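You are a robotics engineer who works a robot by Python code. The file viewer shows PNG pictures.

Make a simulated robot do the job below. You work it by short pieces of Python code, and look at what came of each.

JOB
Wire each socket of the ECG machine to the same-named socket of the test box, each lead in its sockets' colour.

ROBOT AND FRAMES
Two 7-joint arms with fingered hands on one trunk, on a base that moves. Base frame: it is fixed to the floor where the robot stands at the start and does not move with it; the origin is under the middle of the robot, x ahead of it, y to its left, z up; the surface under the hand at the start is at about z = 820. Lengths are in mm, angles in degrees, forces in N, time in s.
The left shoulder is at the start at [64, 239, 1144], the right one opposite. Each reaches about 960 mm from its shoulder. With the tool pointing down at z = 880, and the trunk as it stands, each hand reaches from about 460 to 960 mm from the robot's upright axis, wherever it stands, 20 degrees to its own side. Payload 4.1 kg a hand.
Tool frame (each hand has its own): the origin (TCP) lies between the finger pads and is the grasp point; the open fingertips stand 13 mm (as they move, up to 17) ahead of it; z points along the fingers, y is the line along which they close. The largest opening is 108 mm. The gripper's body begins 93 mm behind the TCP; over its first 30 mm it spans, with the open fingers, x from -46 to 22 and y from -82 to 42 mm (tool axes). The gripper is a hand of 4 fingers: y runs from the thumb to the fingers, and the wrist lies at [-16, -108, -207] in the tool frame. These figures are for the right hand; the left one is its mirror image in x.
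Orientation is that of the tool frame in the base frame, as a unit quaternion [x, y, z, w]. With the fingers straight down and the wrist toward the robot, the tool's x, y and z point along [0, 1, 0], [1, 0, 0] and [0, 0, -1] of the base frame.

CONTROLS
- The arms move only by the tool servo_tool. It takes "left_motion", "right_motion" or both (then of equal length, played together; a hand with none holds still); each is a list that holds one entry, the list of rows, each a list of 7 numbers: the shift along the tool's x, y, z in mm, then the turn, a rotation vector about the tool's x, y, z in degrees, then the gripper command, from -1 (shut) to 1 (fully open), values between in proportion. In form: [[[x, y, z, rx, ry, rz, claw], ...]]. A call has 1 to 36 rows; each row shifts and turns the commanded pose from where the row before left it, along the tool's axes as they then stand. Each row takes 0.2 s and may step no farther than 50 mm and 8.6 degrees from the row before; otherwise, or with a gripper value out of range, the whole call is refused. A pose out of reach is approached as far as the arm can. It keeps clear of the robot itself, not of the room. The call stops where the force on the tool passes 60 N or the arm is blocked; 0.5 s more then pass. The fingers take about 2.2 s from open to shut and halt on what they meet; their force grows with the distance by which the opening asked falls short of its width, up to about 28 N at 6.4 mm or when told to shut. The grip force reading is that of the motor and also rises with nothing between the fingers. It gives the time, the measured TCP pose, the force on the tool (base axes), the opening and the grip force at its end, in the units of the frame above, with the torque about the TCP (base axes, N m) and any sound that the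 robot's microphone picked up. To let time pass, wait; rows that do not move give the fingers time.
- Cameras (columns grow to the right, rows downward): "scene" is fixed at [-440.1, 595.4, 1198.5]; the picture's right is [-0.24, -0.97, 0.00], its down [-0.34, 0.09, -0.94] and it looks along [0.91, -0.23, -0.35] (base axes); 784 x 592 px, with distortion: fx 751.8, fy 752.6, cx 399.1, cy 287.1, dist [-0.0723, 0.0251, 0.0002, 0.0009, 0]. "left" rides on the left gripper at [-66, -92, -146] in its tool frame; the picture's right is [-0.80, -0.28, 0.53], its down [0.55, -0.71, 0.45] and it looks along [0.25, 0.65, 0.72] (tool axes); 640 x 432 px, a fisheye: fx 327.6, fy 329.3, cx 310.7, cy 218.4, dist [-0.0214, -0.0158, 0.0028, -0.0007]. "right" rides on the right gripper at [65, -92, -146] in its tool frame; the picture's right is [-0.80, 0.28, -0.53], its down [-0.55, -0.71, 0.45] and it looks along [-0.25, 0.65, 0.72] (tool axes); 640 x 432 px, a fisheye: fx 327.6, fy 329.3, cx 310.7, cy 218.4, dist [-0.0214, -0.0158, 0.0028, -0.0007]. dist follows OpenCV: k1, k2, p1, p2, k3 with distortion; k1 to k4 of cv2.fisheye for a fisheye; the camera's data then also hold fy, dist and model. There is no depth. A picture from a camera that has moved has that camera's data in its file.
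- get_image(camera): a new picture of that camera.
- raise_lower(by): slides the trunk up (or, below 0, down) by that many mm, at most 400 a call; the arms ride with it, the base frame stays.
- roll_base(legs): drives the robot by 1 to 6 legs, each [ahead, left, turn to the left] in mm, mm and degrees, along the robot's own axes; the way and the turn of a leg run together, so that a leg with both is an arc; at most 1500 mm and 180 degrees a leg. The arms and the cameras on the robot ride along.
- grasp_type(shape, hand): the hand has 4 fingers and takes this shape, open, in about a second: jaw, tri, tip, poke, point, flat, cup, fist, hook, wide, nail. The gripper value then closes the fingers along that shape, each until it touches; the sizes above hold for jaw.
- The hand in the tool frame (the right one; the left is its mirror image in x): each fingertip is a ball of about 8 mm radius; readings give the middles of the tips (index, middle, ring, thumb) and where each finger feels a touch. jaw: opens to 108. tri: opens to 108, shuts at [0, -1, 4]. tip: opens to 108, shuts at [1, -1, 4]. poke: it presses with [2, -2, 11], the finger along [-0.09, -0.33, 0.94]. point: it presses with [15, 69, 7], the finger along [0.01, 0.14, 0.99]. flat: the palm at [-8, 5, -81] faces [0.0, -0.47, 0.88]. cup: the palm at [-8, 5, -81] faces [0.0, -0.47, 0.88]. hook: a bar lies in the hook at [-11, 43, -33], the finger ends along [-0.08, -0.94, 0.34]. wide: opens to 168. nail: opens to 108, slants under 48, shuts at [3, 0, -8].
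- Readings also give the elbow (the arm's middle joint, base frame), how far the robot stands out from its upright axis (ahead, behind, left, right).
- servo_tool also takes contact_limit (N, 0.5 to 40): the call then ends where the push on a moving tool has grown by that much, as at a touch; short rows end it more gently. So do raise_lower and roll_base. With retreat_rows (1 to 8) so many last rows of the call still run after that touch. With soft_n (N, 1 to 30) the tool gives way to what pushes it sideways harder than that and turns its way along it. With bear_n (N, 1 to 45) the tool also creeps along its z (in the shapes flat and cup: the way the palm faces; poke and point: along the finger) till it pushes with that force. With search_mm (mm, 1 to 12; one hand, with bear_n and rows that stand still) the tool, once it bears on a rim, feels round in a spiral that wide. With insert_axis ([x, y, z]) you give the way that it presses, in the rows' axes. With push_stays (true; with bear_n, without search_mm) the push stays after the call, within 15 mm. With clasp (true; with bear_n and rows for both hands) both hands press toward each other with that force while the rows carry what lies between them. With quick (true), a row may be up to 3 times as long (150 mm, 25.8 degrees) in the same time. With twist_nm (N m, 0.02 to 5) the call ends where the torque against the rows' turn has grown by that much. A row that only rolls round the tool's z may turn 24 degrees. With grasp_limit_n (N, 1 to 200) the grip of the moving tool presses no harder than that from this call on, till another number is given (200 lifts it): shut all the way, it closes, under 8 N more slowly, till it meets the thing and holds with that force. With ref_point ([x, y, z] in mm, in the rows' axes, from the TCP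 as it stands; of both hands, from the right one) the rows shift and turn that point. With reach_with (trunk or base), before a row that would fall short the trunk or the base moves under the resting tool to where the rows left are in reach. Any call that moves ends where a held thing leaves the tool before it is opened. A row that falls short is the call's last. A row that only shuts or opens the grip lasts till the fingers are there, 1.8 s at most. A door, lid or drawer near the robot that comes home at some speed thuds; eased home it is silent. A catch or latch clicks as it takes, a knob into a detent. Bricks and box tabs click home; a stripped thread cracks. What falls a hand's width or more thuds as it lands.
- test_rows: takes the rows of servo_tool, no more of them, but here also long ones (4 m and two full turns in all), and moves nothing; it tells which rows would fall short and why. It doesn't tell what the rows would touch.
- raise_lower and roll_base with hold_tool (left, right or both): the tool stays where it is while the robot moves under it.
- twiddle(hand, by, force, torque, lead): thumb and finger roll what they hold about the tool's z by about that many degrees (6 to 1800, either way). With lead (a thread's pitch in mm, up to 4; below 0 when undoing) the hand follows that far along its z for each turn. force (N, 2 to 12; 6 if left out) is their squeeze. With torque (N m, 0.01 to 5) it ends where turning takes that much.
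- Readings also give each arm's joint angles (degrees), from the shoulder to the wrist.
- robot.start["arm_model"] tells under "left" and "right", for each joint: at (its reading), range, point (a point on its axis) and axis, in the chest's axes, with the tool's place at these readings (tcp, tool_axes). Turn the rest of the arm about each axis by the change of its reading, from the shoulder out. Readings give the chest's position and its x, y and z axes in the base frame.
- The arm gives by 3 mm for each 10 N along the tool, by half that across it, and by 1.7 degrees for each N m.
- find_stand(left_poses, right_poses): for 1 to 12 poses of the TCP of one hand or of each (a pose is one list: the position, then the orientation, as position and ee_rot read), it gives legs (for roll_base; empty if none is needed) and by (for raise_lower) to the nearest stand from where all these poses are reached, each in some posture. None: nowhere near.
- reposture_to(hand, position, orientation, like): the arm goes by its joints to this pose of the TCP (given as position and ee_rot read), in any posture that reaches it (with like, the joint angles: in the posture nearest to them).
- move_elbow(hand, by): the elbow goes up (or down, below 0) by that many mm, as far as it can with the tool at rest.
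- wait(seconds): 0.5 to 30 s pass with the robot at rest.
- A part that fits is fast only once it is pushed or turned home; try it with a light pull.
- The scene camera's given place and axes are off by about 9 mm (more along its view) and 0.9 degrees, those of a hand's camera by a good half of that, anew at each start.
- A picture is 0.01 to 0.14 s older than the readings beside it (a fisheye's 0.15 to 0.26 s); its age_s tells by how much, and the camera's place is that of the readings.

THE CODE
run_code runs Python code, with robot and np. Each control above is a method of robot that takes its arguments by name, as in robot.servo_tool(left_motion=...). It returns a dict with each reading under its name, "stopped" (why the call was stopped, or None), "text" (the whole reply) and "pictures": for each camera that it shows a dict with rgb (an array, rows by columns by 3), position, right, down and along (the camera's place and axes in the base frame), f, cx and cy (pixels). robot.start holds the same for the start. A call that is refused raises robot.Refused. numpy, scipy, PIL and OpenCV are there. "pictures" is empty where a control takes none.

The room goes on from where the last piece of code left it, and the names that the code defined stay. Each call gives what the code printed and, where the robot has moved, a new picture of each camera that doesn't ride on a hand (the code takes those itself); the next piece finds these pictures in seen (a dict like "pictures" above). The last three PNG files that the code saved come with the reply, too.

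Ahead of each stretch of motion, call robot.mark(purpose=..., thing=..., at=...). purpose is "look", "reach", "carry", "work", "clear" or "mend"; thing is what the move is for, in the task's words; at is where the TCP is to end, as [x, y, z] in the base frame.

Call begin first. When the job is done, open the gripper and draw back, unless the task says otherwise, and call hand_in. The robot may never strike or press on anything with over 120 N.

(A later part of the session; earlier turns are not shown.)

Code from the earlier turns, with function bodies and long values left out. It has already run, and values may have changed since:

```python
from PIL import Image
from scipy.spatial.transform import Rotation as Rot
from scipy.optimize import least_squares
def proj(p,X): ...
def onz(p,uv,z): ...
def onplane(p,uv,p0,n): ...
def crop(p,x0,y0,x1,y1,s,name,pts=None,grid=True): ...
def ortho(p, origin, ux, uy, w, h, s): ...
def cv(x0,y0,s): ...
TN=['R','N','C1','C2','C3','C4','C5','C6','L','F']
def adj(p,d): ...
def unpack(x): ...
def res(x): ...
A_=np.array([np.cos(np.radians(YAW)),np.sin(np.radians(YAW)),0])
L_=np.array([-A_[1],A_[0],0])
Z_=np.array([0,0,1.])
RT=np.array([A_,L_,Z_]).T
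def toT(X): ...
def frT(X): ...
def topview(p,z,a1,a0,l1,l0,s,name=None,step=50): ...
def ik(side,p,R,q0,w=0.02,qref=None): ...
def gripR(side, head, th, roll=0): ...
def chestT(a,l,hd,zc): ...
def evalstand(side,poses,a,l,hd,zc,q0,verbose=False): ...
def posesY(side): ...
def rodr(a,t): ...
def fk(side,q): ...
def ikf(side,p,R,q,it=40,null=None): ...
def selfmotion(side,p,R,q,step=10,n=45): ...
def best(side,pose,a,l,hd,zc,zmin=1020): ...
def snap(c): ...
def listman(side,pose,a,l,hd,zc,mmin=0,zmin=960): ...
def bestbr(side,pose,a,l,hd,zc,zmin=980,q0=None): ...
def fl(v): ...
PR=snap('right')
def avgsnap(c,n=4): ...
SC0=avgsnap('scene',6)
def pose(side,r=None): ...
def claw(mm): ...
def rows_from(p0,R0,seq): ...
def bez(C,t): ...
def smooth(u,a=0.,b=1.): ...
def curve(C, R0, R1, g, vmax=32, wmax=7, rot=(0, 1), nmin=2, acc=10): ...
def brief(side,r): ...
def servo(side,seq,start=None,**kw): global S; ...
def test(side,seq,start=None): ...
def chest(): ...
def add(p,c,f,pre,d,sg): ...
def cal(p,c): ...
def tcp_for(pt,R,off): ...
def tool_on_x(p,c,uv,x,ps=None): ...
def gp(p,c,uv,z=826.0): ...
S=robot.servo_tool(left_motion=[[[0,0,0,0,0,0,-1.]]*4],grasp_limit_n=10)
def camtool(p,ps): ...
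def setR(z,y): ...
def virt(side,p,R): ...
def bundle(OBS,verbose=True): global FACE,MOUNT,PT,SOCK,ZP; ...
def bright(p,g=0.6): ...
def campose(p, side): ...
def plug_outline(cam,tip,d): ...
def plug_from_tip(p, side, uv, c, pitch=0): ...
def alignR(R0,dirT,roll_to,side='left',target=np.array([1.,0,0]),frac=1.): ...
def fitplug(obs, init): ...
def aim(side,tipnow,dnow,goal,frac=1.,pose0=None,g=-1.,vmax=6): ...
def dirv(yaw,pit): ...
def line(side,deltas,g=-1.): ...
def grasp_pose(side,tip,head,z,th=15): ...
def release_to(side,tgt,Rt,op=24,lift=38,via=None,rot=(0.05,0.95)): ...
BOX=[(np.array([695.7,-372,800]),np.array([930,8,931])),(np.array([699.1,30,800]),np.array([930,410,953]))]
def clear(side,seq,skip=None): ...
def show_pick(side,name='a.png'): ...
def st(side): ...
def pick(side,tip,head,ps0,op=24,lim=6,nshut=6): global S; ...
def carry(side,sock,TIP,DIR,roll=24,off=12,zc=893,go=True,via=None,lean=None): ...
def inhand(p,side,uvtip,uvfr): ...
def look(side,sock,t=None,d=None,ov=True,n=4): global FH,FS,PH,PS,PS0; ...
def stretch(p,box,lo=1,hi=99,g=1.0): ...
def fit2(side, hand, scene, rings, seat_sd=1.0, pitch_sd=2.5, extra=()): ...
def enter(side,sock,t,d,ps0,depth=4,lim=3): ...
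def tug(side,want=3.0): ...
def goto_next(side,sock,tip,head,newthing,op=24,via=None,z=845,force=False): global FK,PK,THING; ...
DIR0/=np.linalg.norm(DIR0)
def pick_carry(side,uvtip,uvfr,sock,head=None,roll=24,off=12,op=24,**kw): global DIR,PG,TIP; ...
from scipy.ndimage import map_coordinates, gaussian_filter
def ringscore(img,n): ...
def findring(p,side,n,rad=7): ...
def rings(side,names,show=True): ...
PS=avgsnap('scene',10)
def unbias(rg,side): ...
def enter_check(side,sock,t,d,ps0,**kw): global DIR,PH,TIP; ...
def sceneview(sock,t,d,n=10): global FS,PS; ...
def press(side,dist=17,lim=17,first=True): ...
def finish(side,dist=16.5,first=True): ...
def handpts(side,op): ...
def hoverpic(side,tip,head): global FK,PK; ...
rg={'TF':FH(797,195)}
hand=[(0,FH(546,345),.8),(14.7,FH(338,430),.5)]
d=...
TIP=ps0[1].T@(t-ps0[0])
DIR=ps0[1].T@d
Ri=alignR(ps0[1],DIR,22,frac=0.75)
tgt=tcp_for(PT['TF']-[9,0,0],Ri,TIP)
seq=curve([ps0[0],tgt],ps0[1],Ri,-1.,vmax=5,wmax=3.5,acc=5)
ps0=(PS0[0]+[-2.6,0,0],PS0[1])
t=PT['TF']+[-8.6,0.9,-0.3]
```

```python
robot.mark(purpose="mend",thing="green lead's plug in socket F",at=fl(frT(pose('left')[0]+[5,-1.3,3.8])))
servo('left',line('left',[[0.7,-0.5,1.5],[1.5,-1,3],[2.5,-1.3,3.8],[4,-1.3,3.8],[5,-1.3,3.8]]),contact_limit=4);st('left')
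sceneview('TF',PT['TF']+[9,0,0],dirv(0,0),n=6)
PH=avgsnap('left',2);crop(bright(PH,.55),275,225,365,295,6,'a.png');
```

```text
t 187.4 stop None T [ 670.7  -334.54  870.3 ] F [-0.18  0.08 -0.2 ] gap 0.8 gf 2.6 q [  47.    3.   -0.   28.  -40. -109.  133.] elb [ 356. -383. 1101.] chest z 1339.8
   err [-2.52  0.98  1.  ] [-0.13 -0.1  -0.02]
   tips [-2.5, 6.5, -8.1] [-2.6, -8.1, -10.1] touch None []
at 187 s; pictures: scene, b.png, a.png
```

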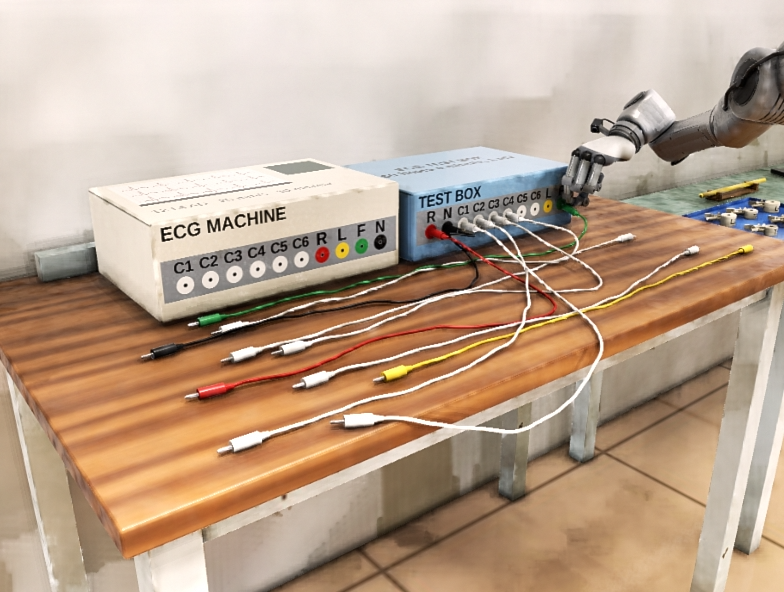

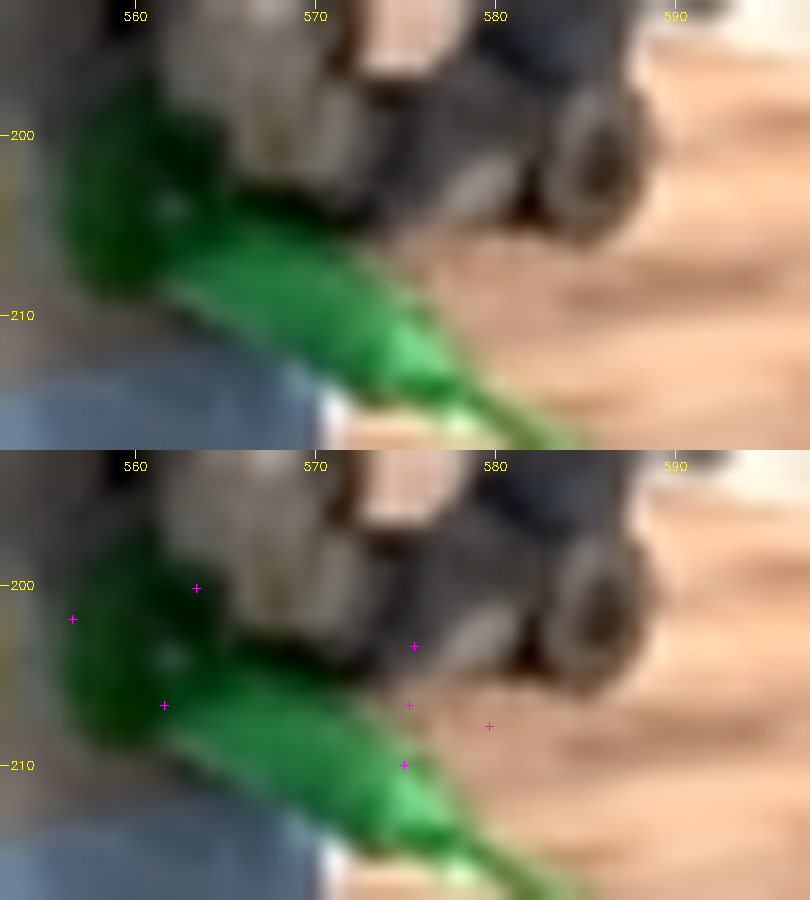

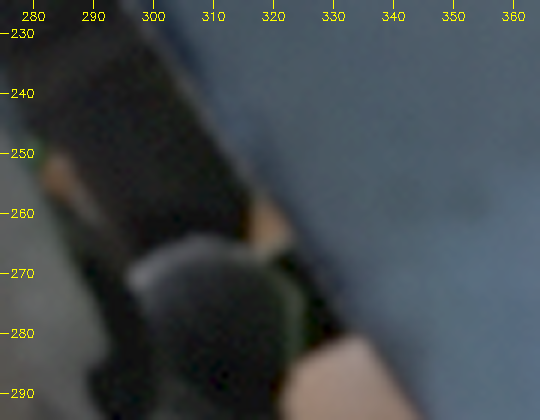

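```python
cs=cal(PS,'scene');ch=cal(PH,'left');ch['position']=ch['position']+frT([-2.5,-0.4,-0.2]);ps0=campose(PH,'left');ps0=(ps0[0]+[-2.5,-0.4,-0.2],ps0[1])
fz=cv(275,225,6);e1,e2=fz(305,355),fz(360,335)
def un(x):
    d=dirv(x[1],x[2]);return PT['TF']+[0,x[3],x[4]]+d*x[0],d
def rs(x):
    t,d=un(x);r=[(proj(cs,frT(t-d*43))[0]-FS(402,348))/.5,(proj(cs,frT(t-d*14.7))[0]-FS(205,240))/.8,x[3:5]/0.5]
    n=np.cross(d,t-toT(ch['position']));n/=np.linalg.norm(n)
    q=proj(ch,frT([t-d*15+n*5.8,t-d*30+n*5.8,t-d*15-n*5.8,t-d*30-n*5.8]));q=q[:2] if q[0,1]>q[2,1] else q[2:]
    u=(q[1]-q[0])/np.linalg.norm(q[1]-q[0]);nn=np.array([-u[1],u[0]])
    r.append([(e1-q[0])@nn/1.2,(e2-q[0])@nn/1.2]);return np.concatenate(r)
s=least_squares(rs,[5,0,10,0,0]);t,d=un(s.x);print(s.x,rs(s.x),np.sqrt(np.diag(np.linalg.inv(s.jac.T@s.jac))))
gpnt=t-d*32;print('grip point',gpnt,'in tool',ps0[1].T@(gpnt-ps0[0]),ps0[1].T@d)
sceneview('TF',t,d,n=6)
```

```text
[  1.74 -11.07   9.36   0.16   0.02] [-0.42 -0.19  1.04 -0.26  0.31  0.03  0.22  0.2 ] [1.42 2.06 1.53 0.48 0.48]
grip point [ 666.16 -330.18  863.01] in tool [3.2  2.33 6.94] [-0.95 -0.27 -0.15]
at 187 s; pictures: b.png
```

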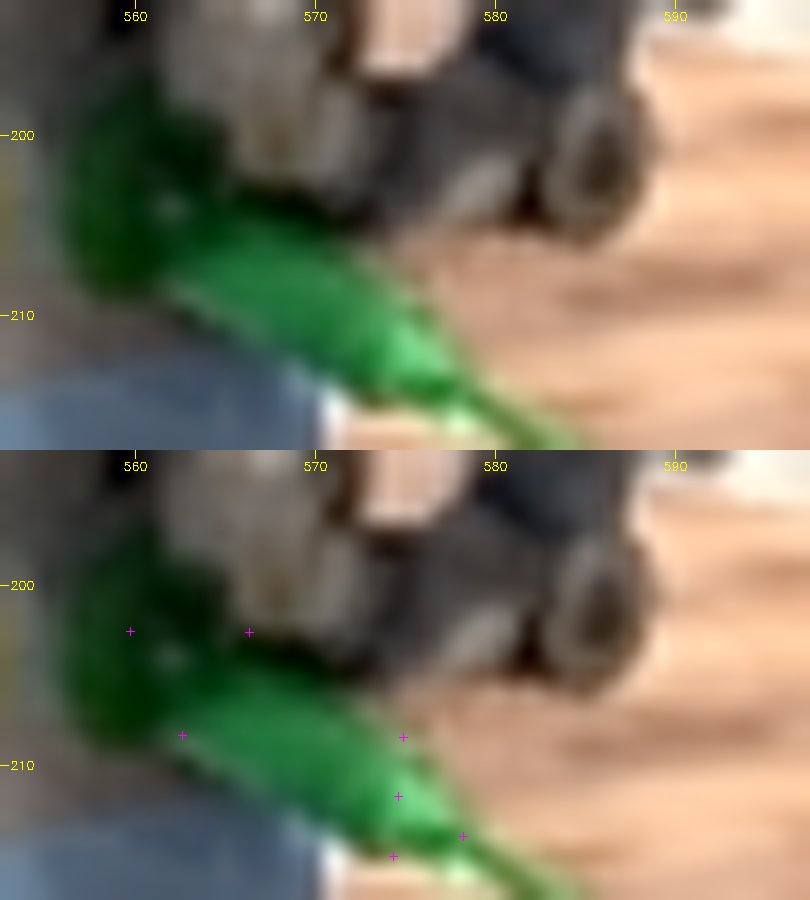

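```python
Rn=alignR(gripR('left',0,15),DIR0,22)
gpnt=t-d*32+[1,0,0]
tgt=tcp_for(gpnt,Rn,[-1.2,0.3,-7.5])
p0,R0=ps0
mid=tgt-Rn[:,2]*13
seq=[(p0,R0,claw(27)),(p0,R0,claw(27))]+curve([p0,mid],R0,Rn,claw(27),vmax=4,wmax=3.5,acc=4)+curve([mid,tgt],Rn,Rn,claw(27),vmax=4,acc=4)
print(clear('left',seq),len(seq))
robot.mark(purpose="mend",thing="green lead's plug in socket F",at=fl(frT(tgt)))
servo('left',seq,start=ps0);st('left')
PH=avgsnap('left',2);ch=cal(PH,'left');ch['position']=ch['position']+frT([-2.5,-0.4,-0.2])
crop(bright(PH,.55),280,220,390,305,8,'a.png',pts=plug_outline(ch,t,d))
sceneview('TF',t,d,n=4)
```

```text
{'box': (np.float64(9.1), 'tIP1', 0), 'plug': (np.float64(87.5), 'iDIP', 9, 'TC4')} 10
t 190.5 stop None T [ 669.48 -327.57  857.2 ] F [ 0.25 -0.43 -0.1 ] gap 25.7 gf 0.0 q [  36.    3.   -6.   44.  -47. -104.  130.] elb [ 311. -348. 1045.] chest z 1339.8
   err [1.51 0.02 1.29] [ 0.21 -0.33  0.39]
   tips [0.1, 21.3, -7.5] [0.8, -22.8, -8.9] touch None []
at 190 s; pictures: scene, a.png, b.png
```

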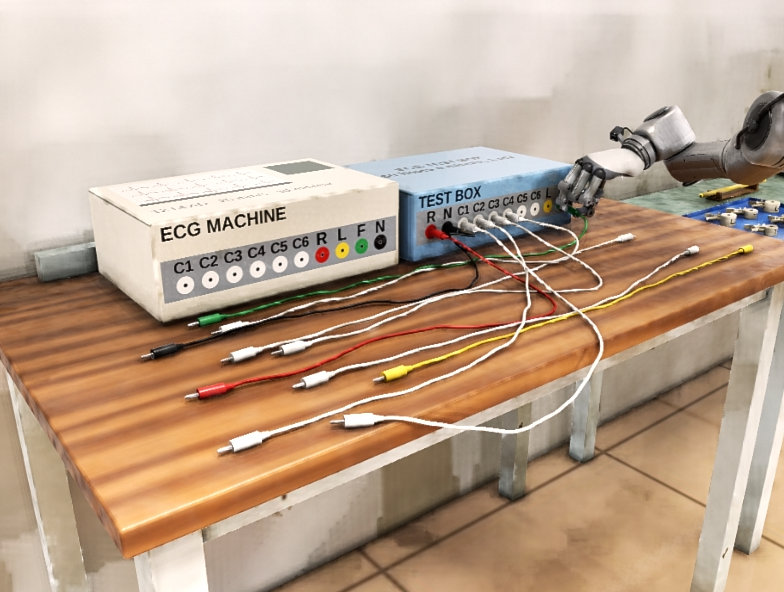

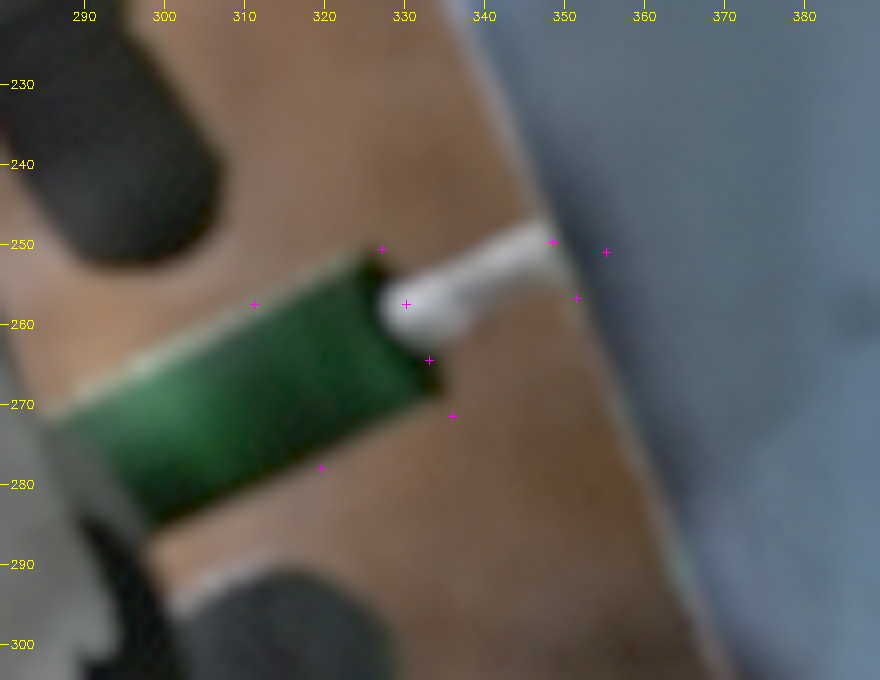

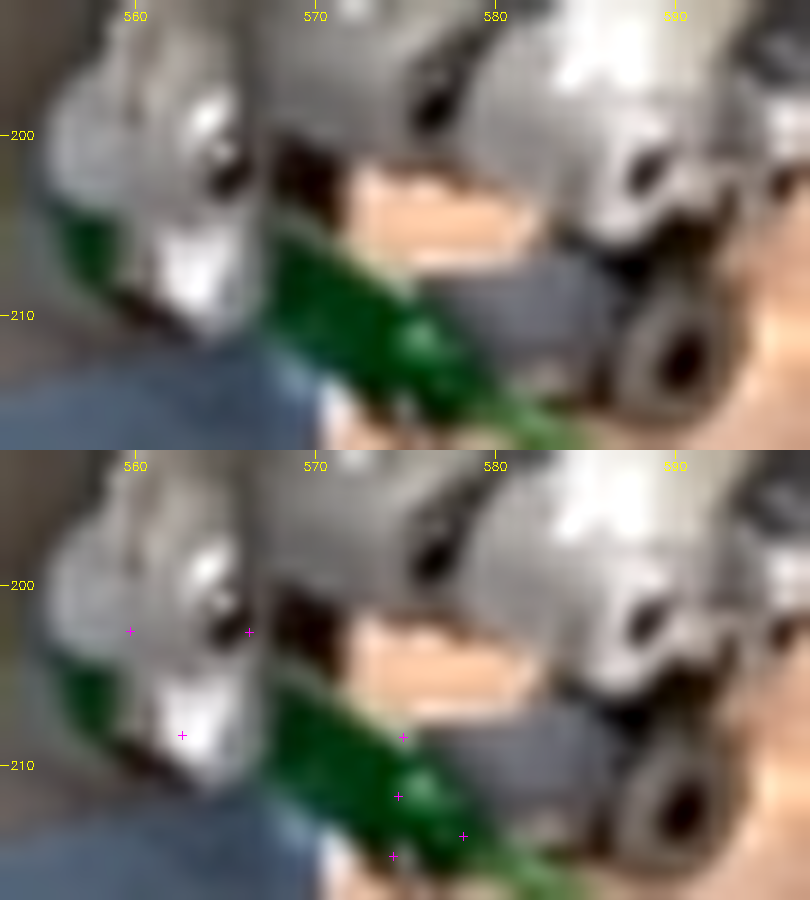

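```python
seq=line('left',[[-1.5,0.3,-0.8],[-2.8,0.6,-1.3]],g=claw(24))
seq+=[(seq[-1][0],seq[-1][1],-1.)]*7
servo('left',seq,grasp_limit_n=6);st('left')
P1=avgsnap('left',2)
if 6<S['left_finger_gap']<12:
    servo('left',line('left',[[1,-1.3,1.4],[2,-2.8,2.9],[3,-4.3,4.4],[4,-5.6,5.8],[5.5,-5.6,5.8]]),contact_limit=4);st('left')
PH=avgsnap('left',2)
Image.fromarray(np.hstack([crop(bright(q,.55),285,225,365,295,6,None) for q in (P1,PH)])).save('a.png')
sceneview('TF',PT['TF']+[6,0,0],dirv(0,0),n=4)
```

```text
t 193.8 stop None T [ 667.67 -326.46  854.  ] F [-1.43 -0.03 -0.4 ] gap 5.2 gf 5.9 q [  35.    3.   -6.   45.  -47. -104.  130.] elb [ 309. -344. 1046.] chest z 1339.8
   err [ 0.99  0.51 -1.9 ] [ 0.02  0.15 -0.11]
   tips [-2.8, 10.0, -7.4] [-1.6, -11.7, -9.2] touch [[-1.7, 6.2, -9.1], None, None, [-2.7, -5.8, -10.1]] []
at 194 s; pictures: scene, a.png, b.png
```

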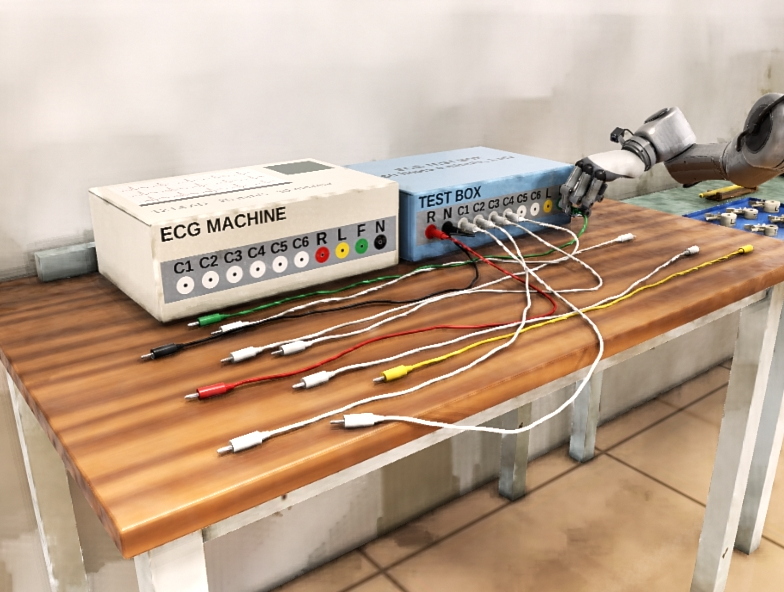

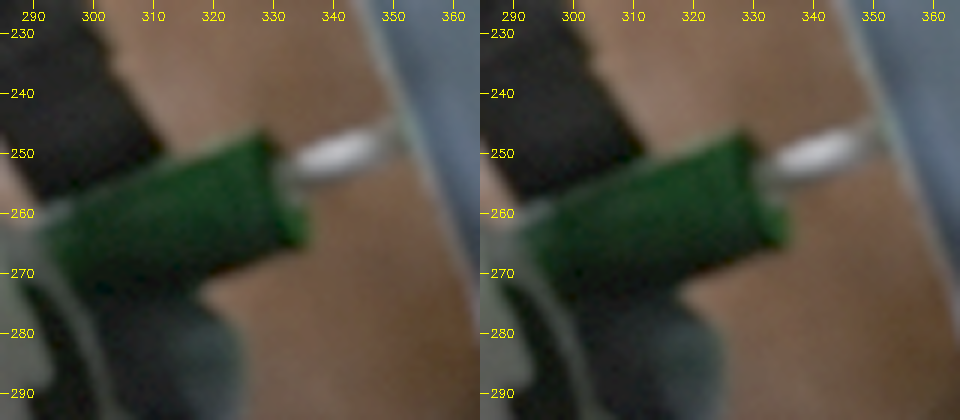

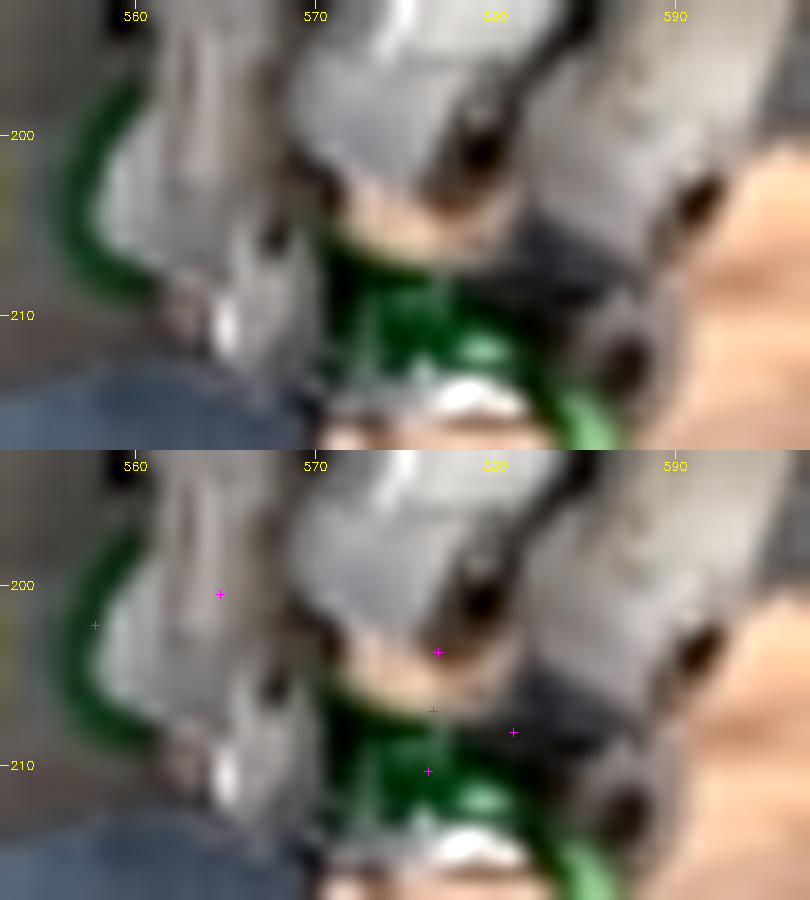

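```python
servo('left',line('left',[[0.8,-1.2,1.2],[1.6,-2.5,2.5],[2.5,-3.7,3.7],[4,-3.7,3.7],[5.5,-3.7,3.7]]),contact_limit=4);st('left')
PH=avgsnap('left',2)
Image.fromarray(np.hstack([crop(bright(q,.55),285,225,365,295,6,None) for q in (P1,PH)])).save('a.png')
sceneview('TF',PT['TF']+[7.5,0,0],dirv(0,0),n=4)
```

```text
t 195.3 stop None T [ 672.22 -330.29  859.5 ] F [-2.91  0.83 -0.8 ] gap 3.4 gf 6.2 q [  37.    2.   -6.   43.  -47. -104.  130.] elb [ 315. -350. 1052.] chest z 1339.8
   err [-0.95 -0.14  1.8 ] [0. 0. 0.]
   tips [-2.8, 11.4, -7.2] [-2.3, -11.2, -7.4] touch [[-3.2, 5.9, -8.5], None, None, [-2.9, -5.3, -9.1]] []
at 195 s; pictures: scene, a.png, b.png
```

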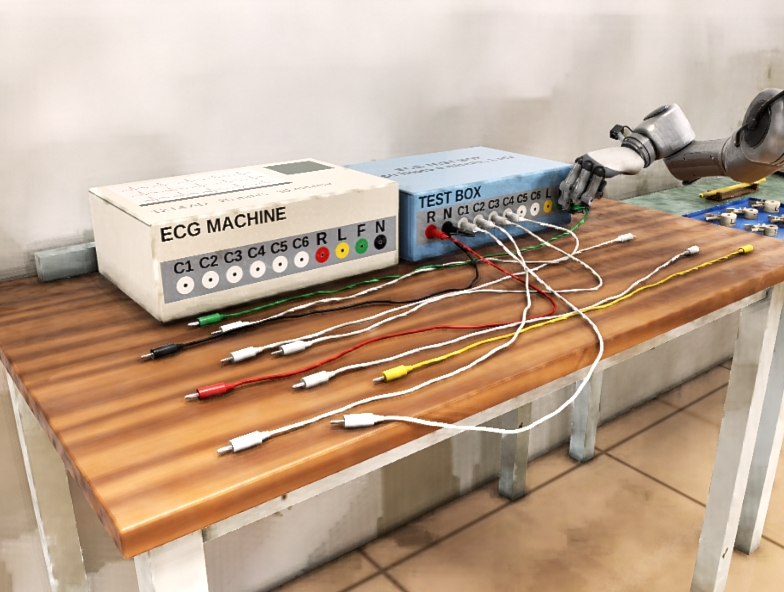

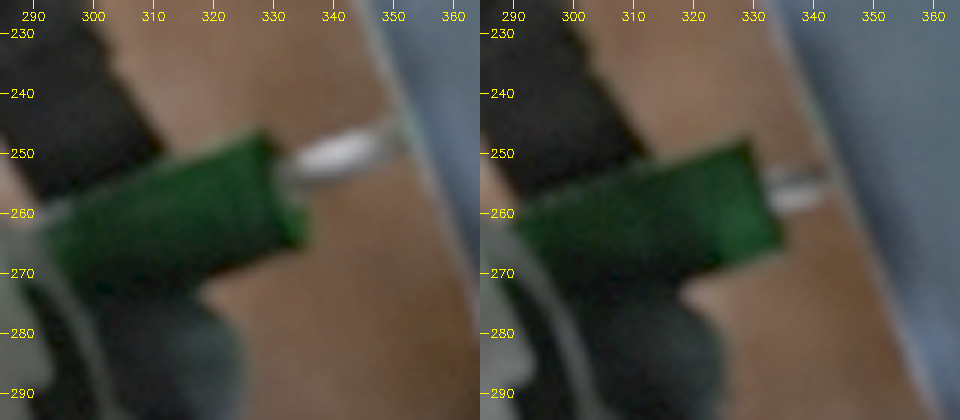

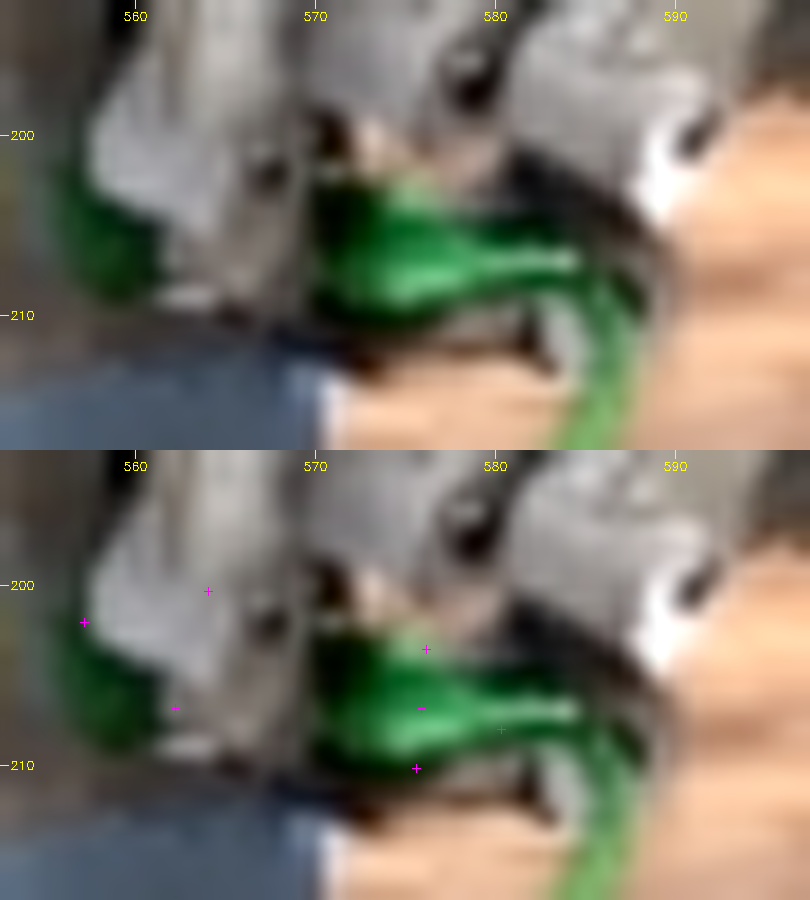

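```python
robot.mark(purpose="work",thing="green lead's plug into socket F",at=fl(frT(pose('left')[0]+[9,0,0])))
seq=line('left',[[0.5,0,-0.4],[1,0,-0.8]]+[[a,0,-0.8] for a in (3,5,7,9,11,13,14.5,14.5)])
servo('left',seq,contact_limit=15,grasp_limit_n=20);st('left')
if 'snap' in S['text']:tug('left')
sceneview('TF',PT['TF']+[14.7,0,0],dirv(0,0),n=4)
```

```text
t 198.1 stop stopped in row 10 (left hand): the held thing left the tool; the commanded pose is now the measured one T [ 686.76 -331.72  853.2 ] F [-0.07 -1.17 -4.1 ] gap 0.0 gf 19.9 q [  40.    3.   -6.   37.  -46. -102.  133.] elb [ 332. -359. 1064.] chest z 1339.0
   err [ 0.04 -1.43 -5.5 ] [ 0.3   0.21 -0.15]
   tips [-6.3, 2.1, -7.9] [-3.3, -6.4, -8.7] touch None []
at 199 s; pictures: scene, b.png
```

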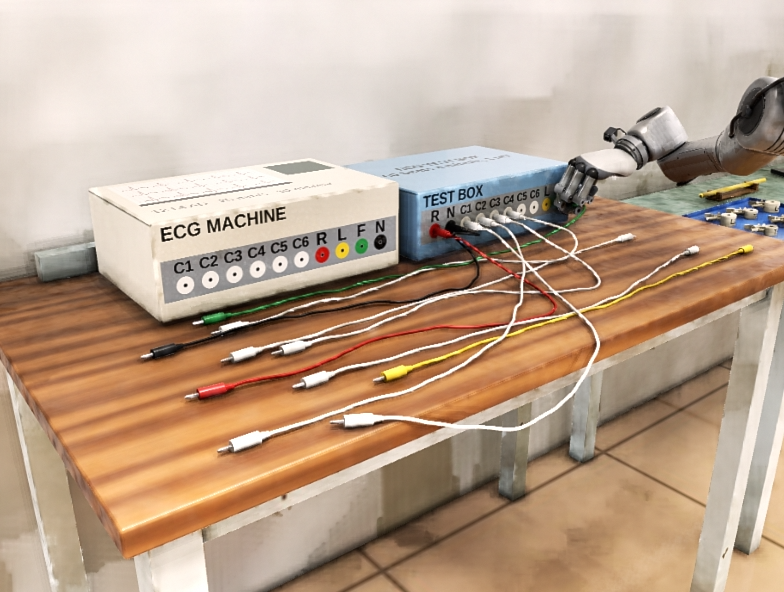

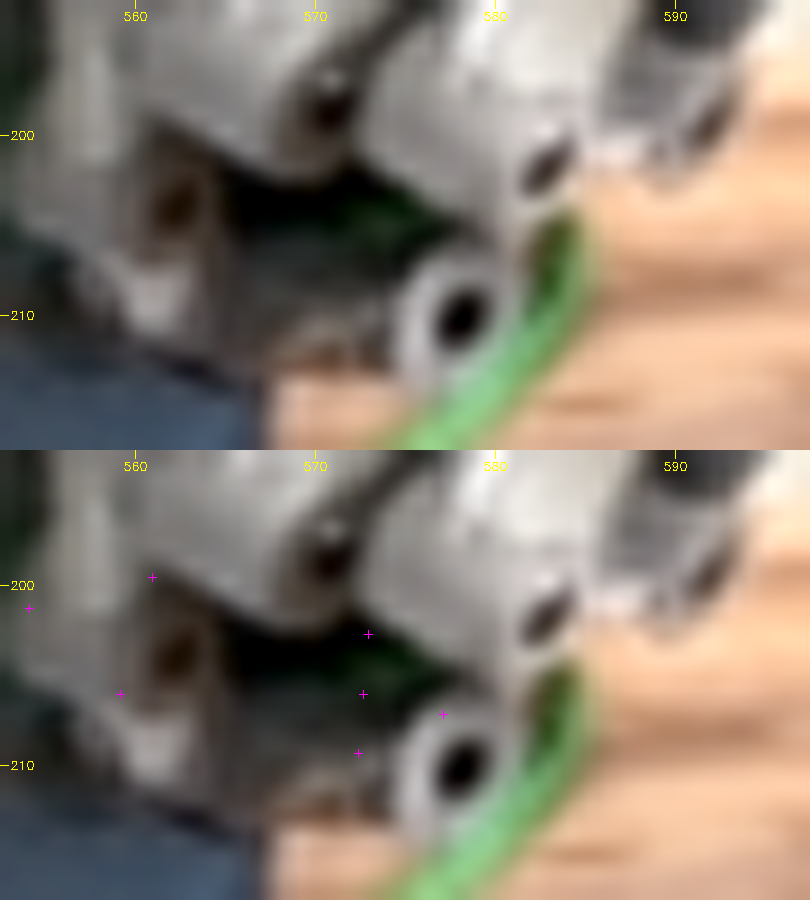

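```python
SCx=avgsnap('scene',6);PH=avgsnap('left',2)
crop(SCx,395,150,620,280,6,'a.png',pts=proj(cs,frT([PT['T'+n] for n in TN])))
crop(bright(PH,.6),0,0,640,432,1.5,'b.png');print(S['text'][:520])
```

```text
time: 198.1
left_position: [762.1, -29.7, 853.2]
left_ee_rot: [-0.198, 0.951, 0.22, 0.09]
left_ft_force: [0.4, -1.1, -4.1]
left_torque: [0.05, 0.0, 0.02]
left_finger_gap: 0.0
left_grasp_force: 19.9
left_shape: nail
left_fingertips: [[-6.3, 2.1, -7.9], [9.1, -3.5, -61.6], [27.4, -5.9, -68.1], [-3.3, -6.4, -8.7]]
left_joint angles: [39.8, 3.0, -5.8, 36.8, -45.6, -101.5, 132.7]
left_elbow: [447.4, -196.6, 1064.2]
right_position: [711.9, -399.7, 1346.0]
right_ee_rot: [0.707, 0.707, -0.002, 0.0]
right_ft_force: [-0.2, -
at 204 s; pictures: a.png, b.png
```

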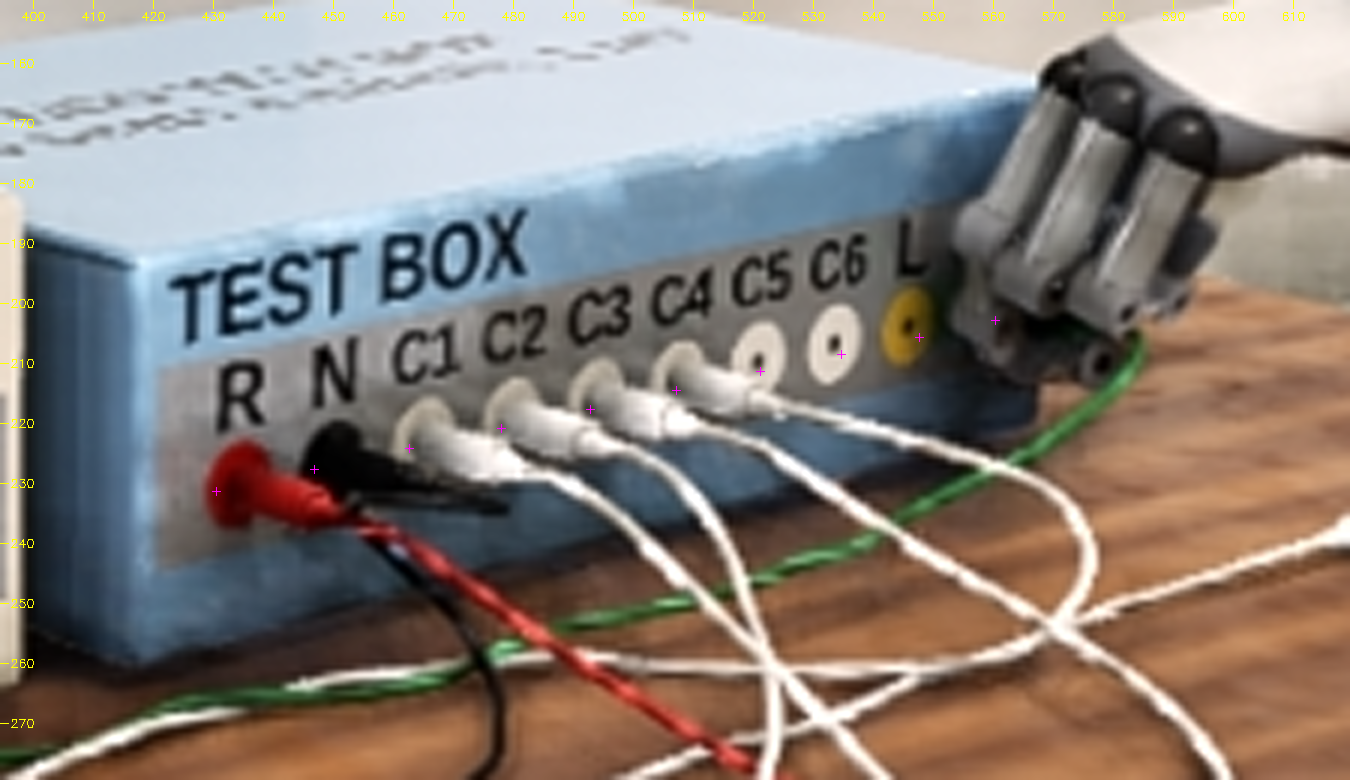

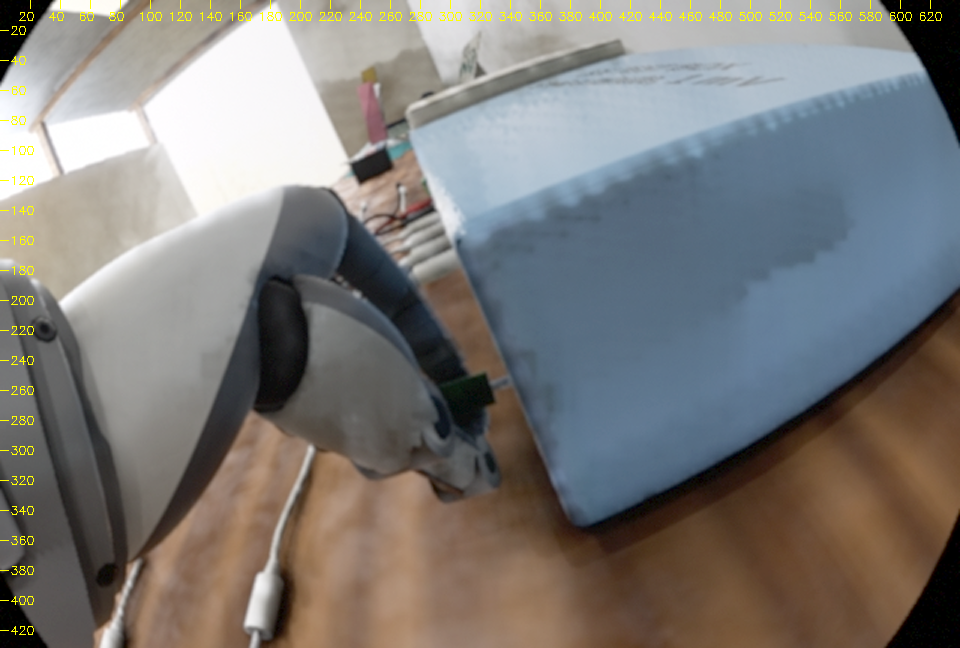

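```python
PRy=avgsnap('right',3)
Image.fromarray(np.hstack([crop(q,0,70,190,260,4,None) for q in (PR,PRy)])).save('a.png')
Image.fromarray(np.vstack([crop(q,330,135,600,275,4,None) for q in (SC0,SCx)])).save('b.png')
r=robot.wait(seconds=0.5) if False else None
```

```text
at 205 s; pictures: a.png, b.png
```

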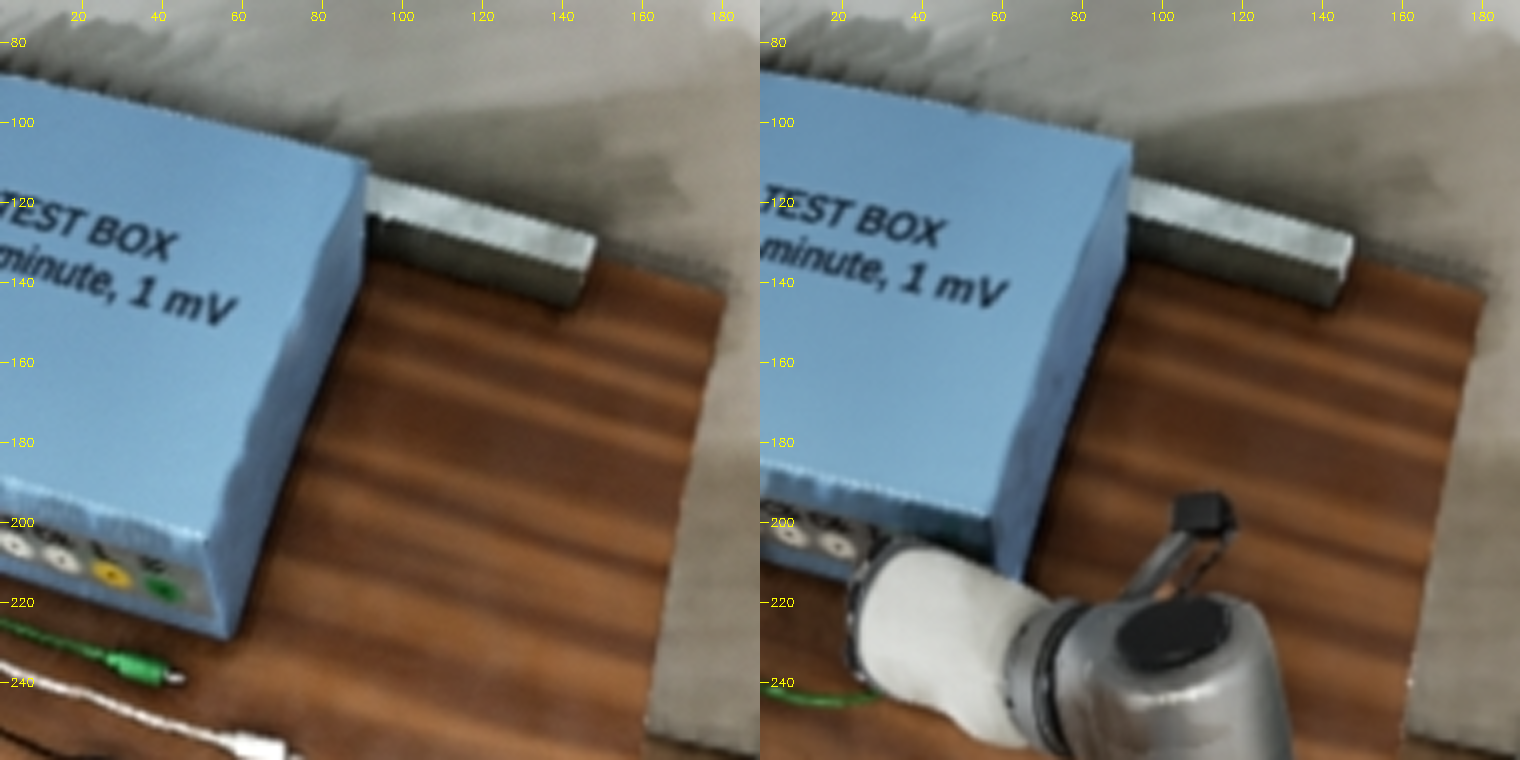

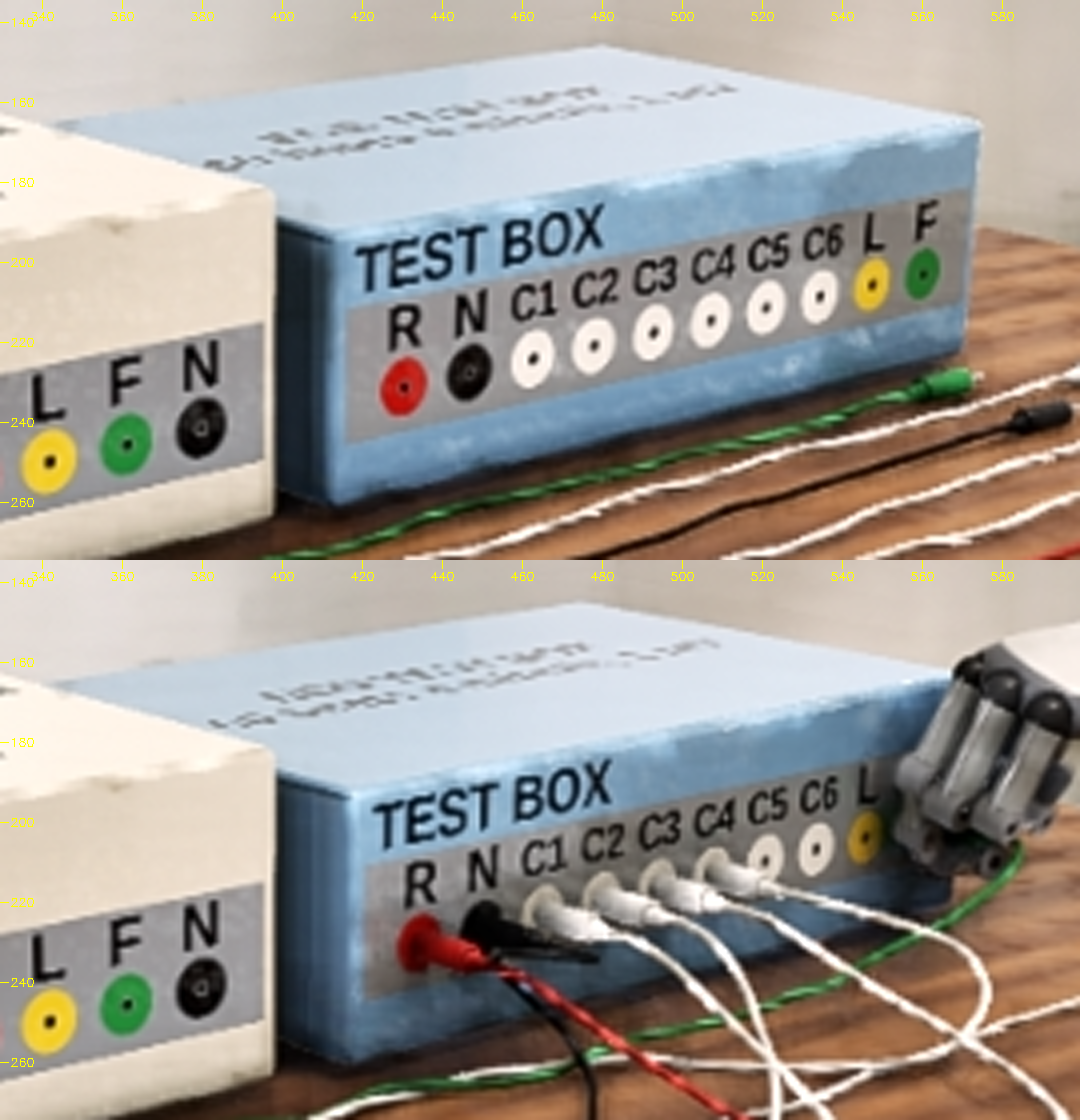

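```python
PT0=dict(PT);cs=cal(SC0,'scene')
def hole(p,u0,r=2.6):
    g=p['rgb'].astype(float).mean(2);u=np.array(u0,float)
    for _ in range(4):
        yy,xx=np.mgrid[-r:r+.01:.2,-r:r+.01:.2];m=np.hypot(xx,yy)<=r
        v=map_coordinates(g,[u[1]+yy,u[0]+xx],order=3);w=np.clip(np.percentile(v[m],70)-v,0,None)**2*m
        u=u+np.array([(w*xx).sum(),(w*yy).sum()])/w.sum()
    return u
def Tmove(X,x):
    c=np.array([695.6,-183,0]);return (np.array(X)-c)@Rot.from_euler('z',x[2],degrees=True).as_matrix().T+c+[x[0],x[1],0]
f4=cv(330,135,4);fr4=cv(0,70,4);crr=cal(PR,'right');cry=cal(PRy,'right')
ob=[]
for n,q in dict(C5=(765,300),C6=(815,289),L=(865,277)).items():
    ob.append((cs,PT0['T'+n],hole(SCx,f4(*q))-hole(SC0,proj(cs,frT(PT0['T'+n]))[0])+proj(cs,frT(PT0['T'+n]))[0],.15))
for q0,q1 in [((403,327),(422,322)),((469,311),(483,305)),((372,270),(389,267))]:
    ob.append((cs,toT(onplane(cs,f4(*q0),frT(PT0['TR']),A_)[0]),f4(*q1),.4))
for q0,q1 in [((368,161),(373,142)),((208,538),(233,516))]:
    ob.append((crr,toT(onz(crr,fr4(*q0),930)[0]),fr4(*q1),.5))
for n,q0,q1 in [('C5',(15,545),(31,535)),('C6',(61,560),(79,546))]:
    ob.append((crr,PT0['T'+n],proj(crr,frT(PT0['T'+n]))[0]+fr4(*q1)-fr4(*q0),.4))
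rs=lambda x:np.concatenate([(proj(c,frT(Tmove(X,x)))[0]-uv)/w for c,X,uv,w in ob])
s=least_squares(rs,[5,-5,2]);print(s.x,rs(s.x).round(1),np.sqrt(np.diag(np.linalg.inv(s.jac.T@s.jac))))
TB=s.x;print(Tmove(PT0['TF'],TB),Tmove(PT0['TR'],TB))
print('rear corner',toT(onz(crr,fr4(368,161),930)[0]),Tmove(toT(onz(crr,fr4(368,161),930)[0]),TB),'rail foot',toT(onz(crr,fr4(575,306),819.3)[0]),toT(onz(crr,fr4(380,262),819.3)[0]))
```

```text
[ 6.36 -8.8   2.2 ] [ 1.4 -1.   1.7 -0.  -3.4  0.8 -1.4  0.7 -0.1  1.   0.8 -0.2  1.1  1.3 -0.7  0.3  0.6 -0.2  0.2  0.8] [0.31 0.3  0.11]
[ 707.69 -344.76  867.92] [696.28 -38.48 867.92]
rear corner [ 943.93 -372.13  930.  ] [ 957.36 -371.27  930.  ] rail foot [ 972.21 -516.16  819.3 ] [ 965.37 -378.08  819.3 ]
at 205 s; pictures: none, as the robot has not moved
```

```python
PB={n:frT(v) for n,v in PT0.items()}   # base-frame places
for n in TN:PB['T'+n]=frT(Tmove(PT0['T'+n],TB))
def set_frame(yaw):
    global A_,L_,RT,PT,BOX,FYAW
    FYAW=yaw
    A_=np.array([np.cos(np.radians(yaw)),np.sin(np.radians(yaw)),0]);L_=np.array([-A_[1],A_[0],0]);RT=np.array([A_,L_,Z_]).T
    PT={n:toT(v) for n,v in PB.items()}
    a=min(PT['TR'][0],PT['TF'][0]);m=min(PT['MC1'][0],PT['MN'][0])
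    BOX=[(np.array([a,PT['TF'][1]-36,800]),np.array([a+250,PT['TR'][1]+37,931])),(np.array([m,PT['MN'][1]-36,800]),np.array([m+250,PT['MC1'][1]+38,953]))]
set_frame(23.55+TB[2]-0.06);print(PT['TF'],PT['TR'])
p0,R0=pose('left');print(p0,'socket axis in tool',R0.T@(PT['TF']-[24,0,0]-p0))
Rn=alignR(gripR('left',0,15),DIR0,22)
tgt=tcp_for(PT['TF']-[7+18.5,0,0.5],Rn,[-0.8,0.5,-3.5])+[2,0,0];print(tgt)
seq=[(p0+[0,0,0],R0,claw(26)),(p0+[-0.5,0,0.5],R0,claw(26)),(p0+[-1,-0.5,1.5],R0,claw(26))]
seq+=curve([seq[-1][0],tgt],R0,Rn,claw(26),vmax=4,acc=4)
print(clear('left',seq),len(seq))
robot.mark(purpose="mend",thing="green lead's plug in socket F",at=fl(frT(tgt)))
servo('left',seq);st('left')
PH=avgsnap('left',2);ch=cal(PH,'left');ch['position']=ch['position']+frT([-2.5,-0.4,-0.2])
t=PT['TF']+[7.5,0,0];d=dirv(0,0)
crop(bright(PH,.55),280,220,390,305,8,'a.png',pts=plug_outline(ch,t,d))
sceneview('TF',t,d,n=4)
```

```text
[ 694.35 -370.91  867.92] [694.36 -64.41 867.92]
[ 673.91 -357.1   853.2 ] socket axis in tool [ -1.6   -7.06 -19.18]
[ 671.01 -370.02  863.91]
{'box': (np.float64(11.4), 'tIP1', 0), 'plug': (np.float64(82.4), 'iDIP', 0, 'TC4')} 7
t 207.4 stop None T [ 670.67 -369.85  866.4 ] F [ 0.58 -0.17  0.4 ] gap 26.4 gf 0.1 q [  41.    2.   -5.   36.  -45. -104.  133.] elb [ 316. -382. 1070.] chest z 1338.9
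   err [-0.35  0.17  2.49] [-0.21  0.23 -0.06]
   tips [-2.3, 20.5, -8.4] [0.8, -22.4, -8.5] touch None []
at 207 s; pictures: scene, a.png, b.png
```

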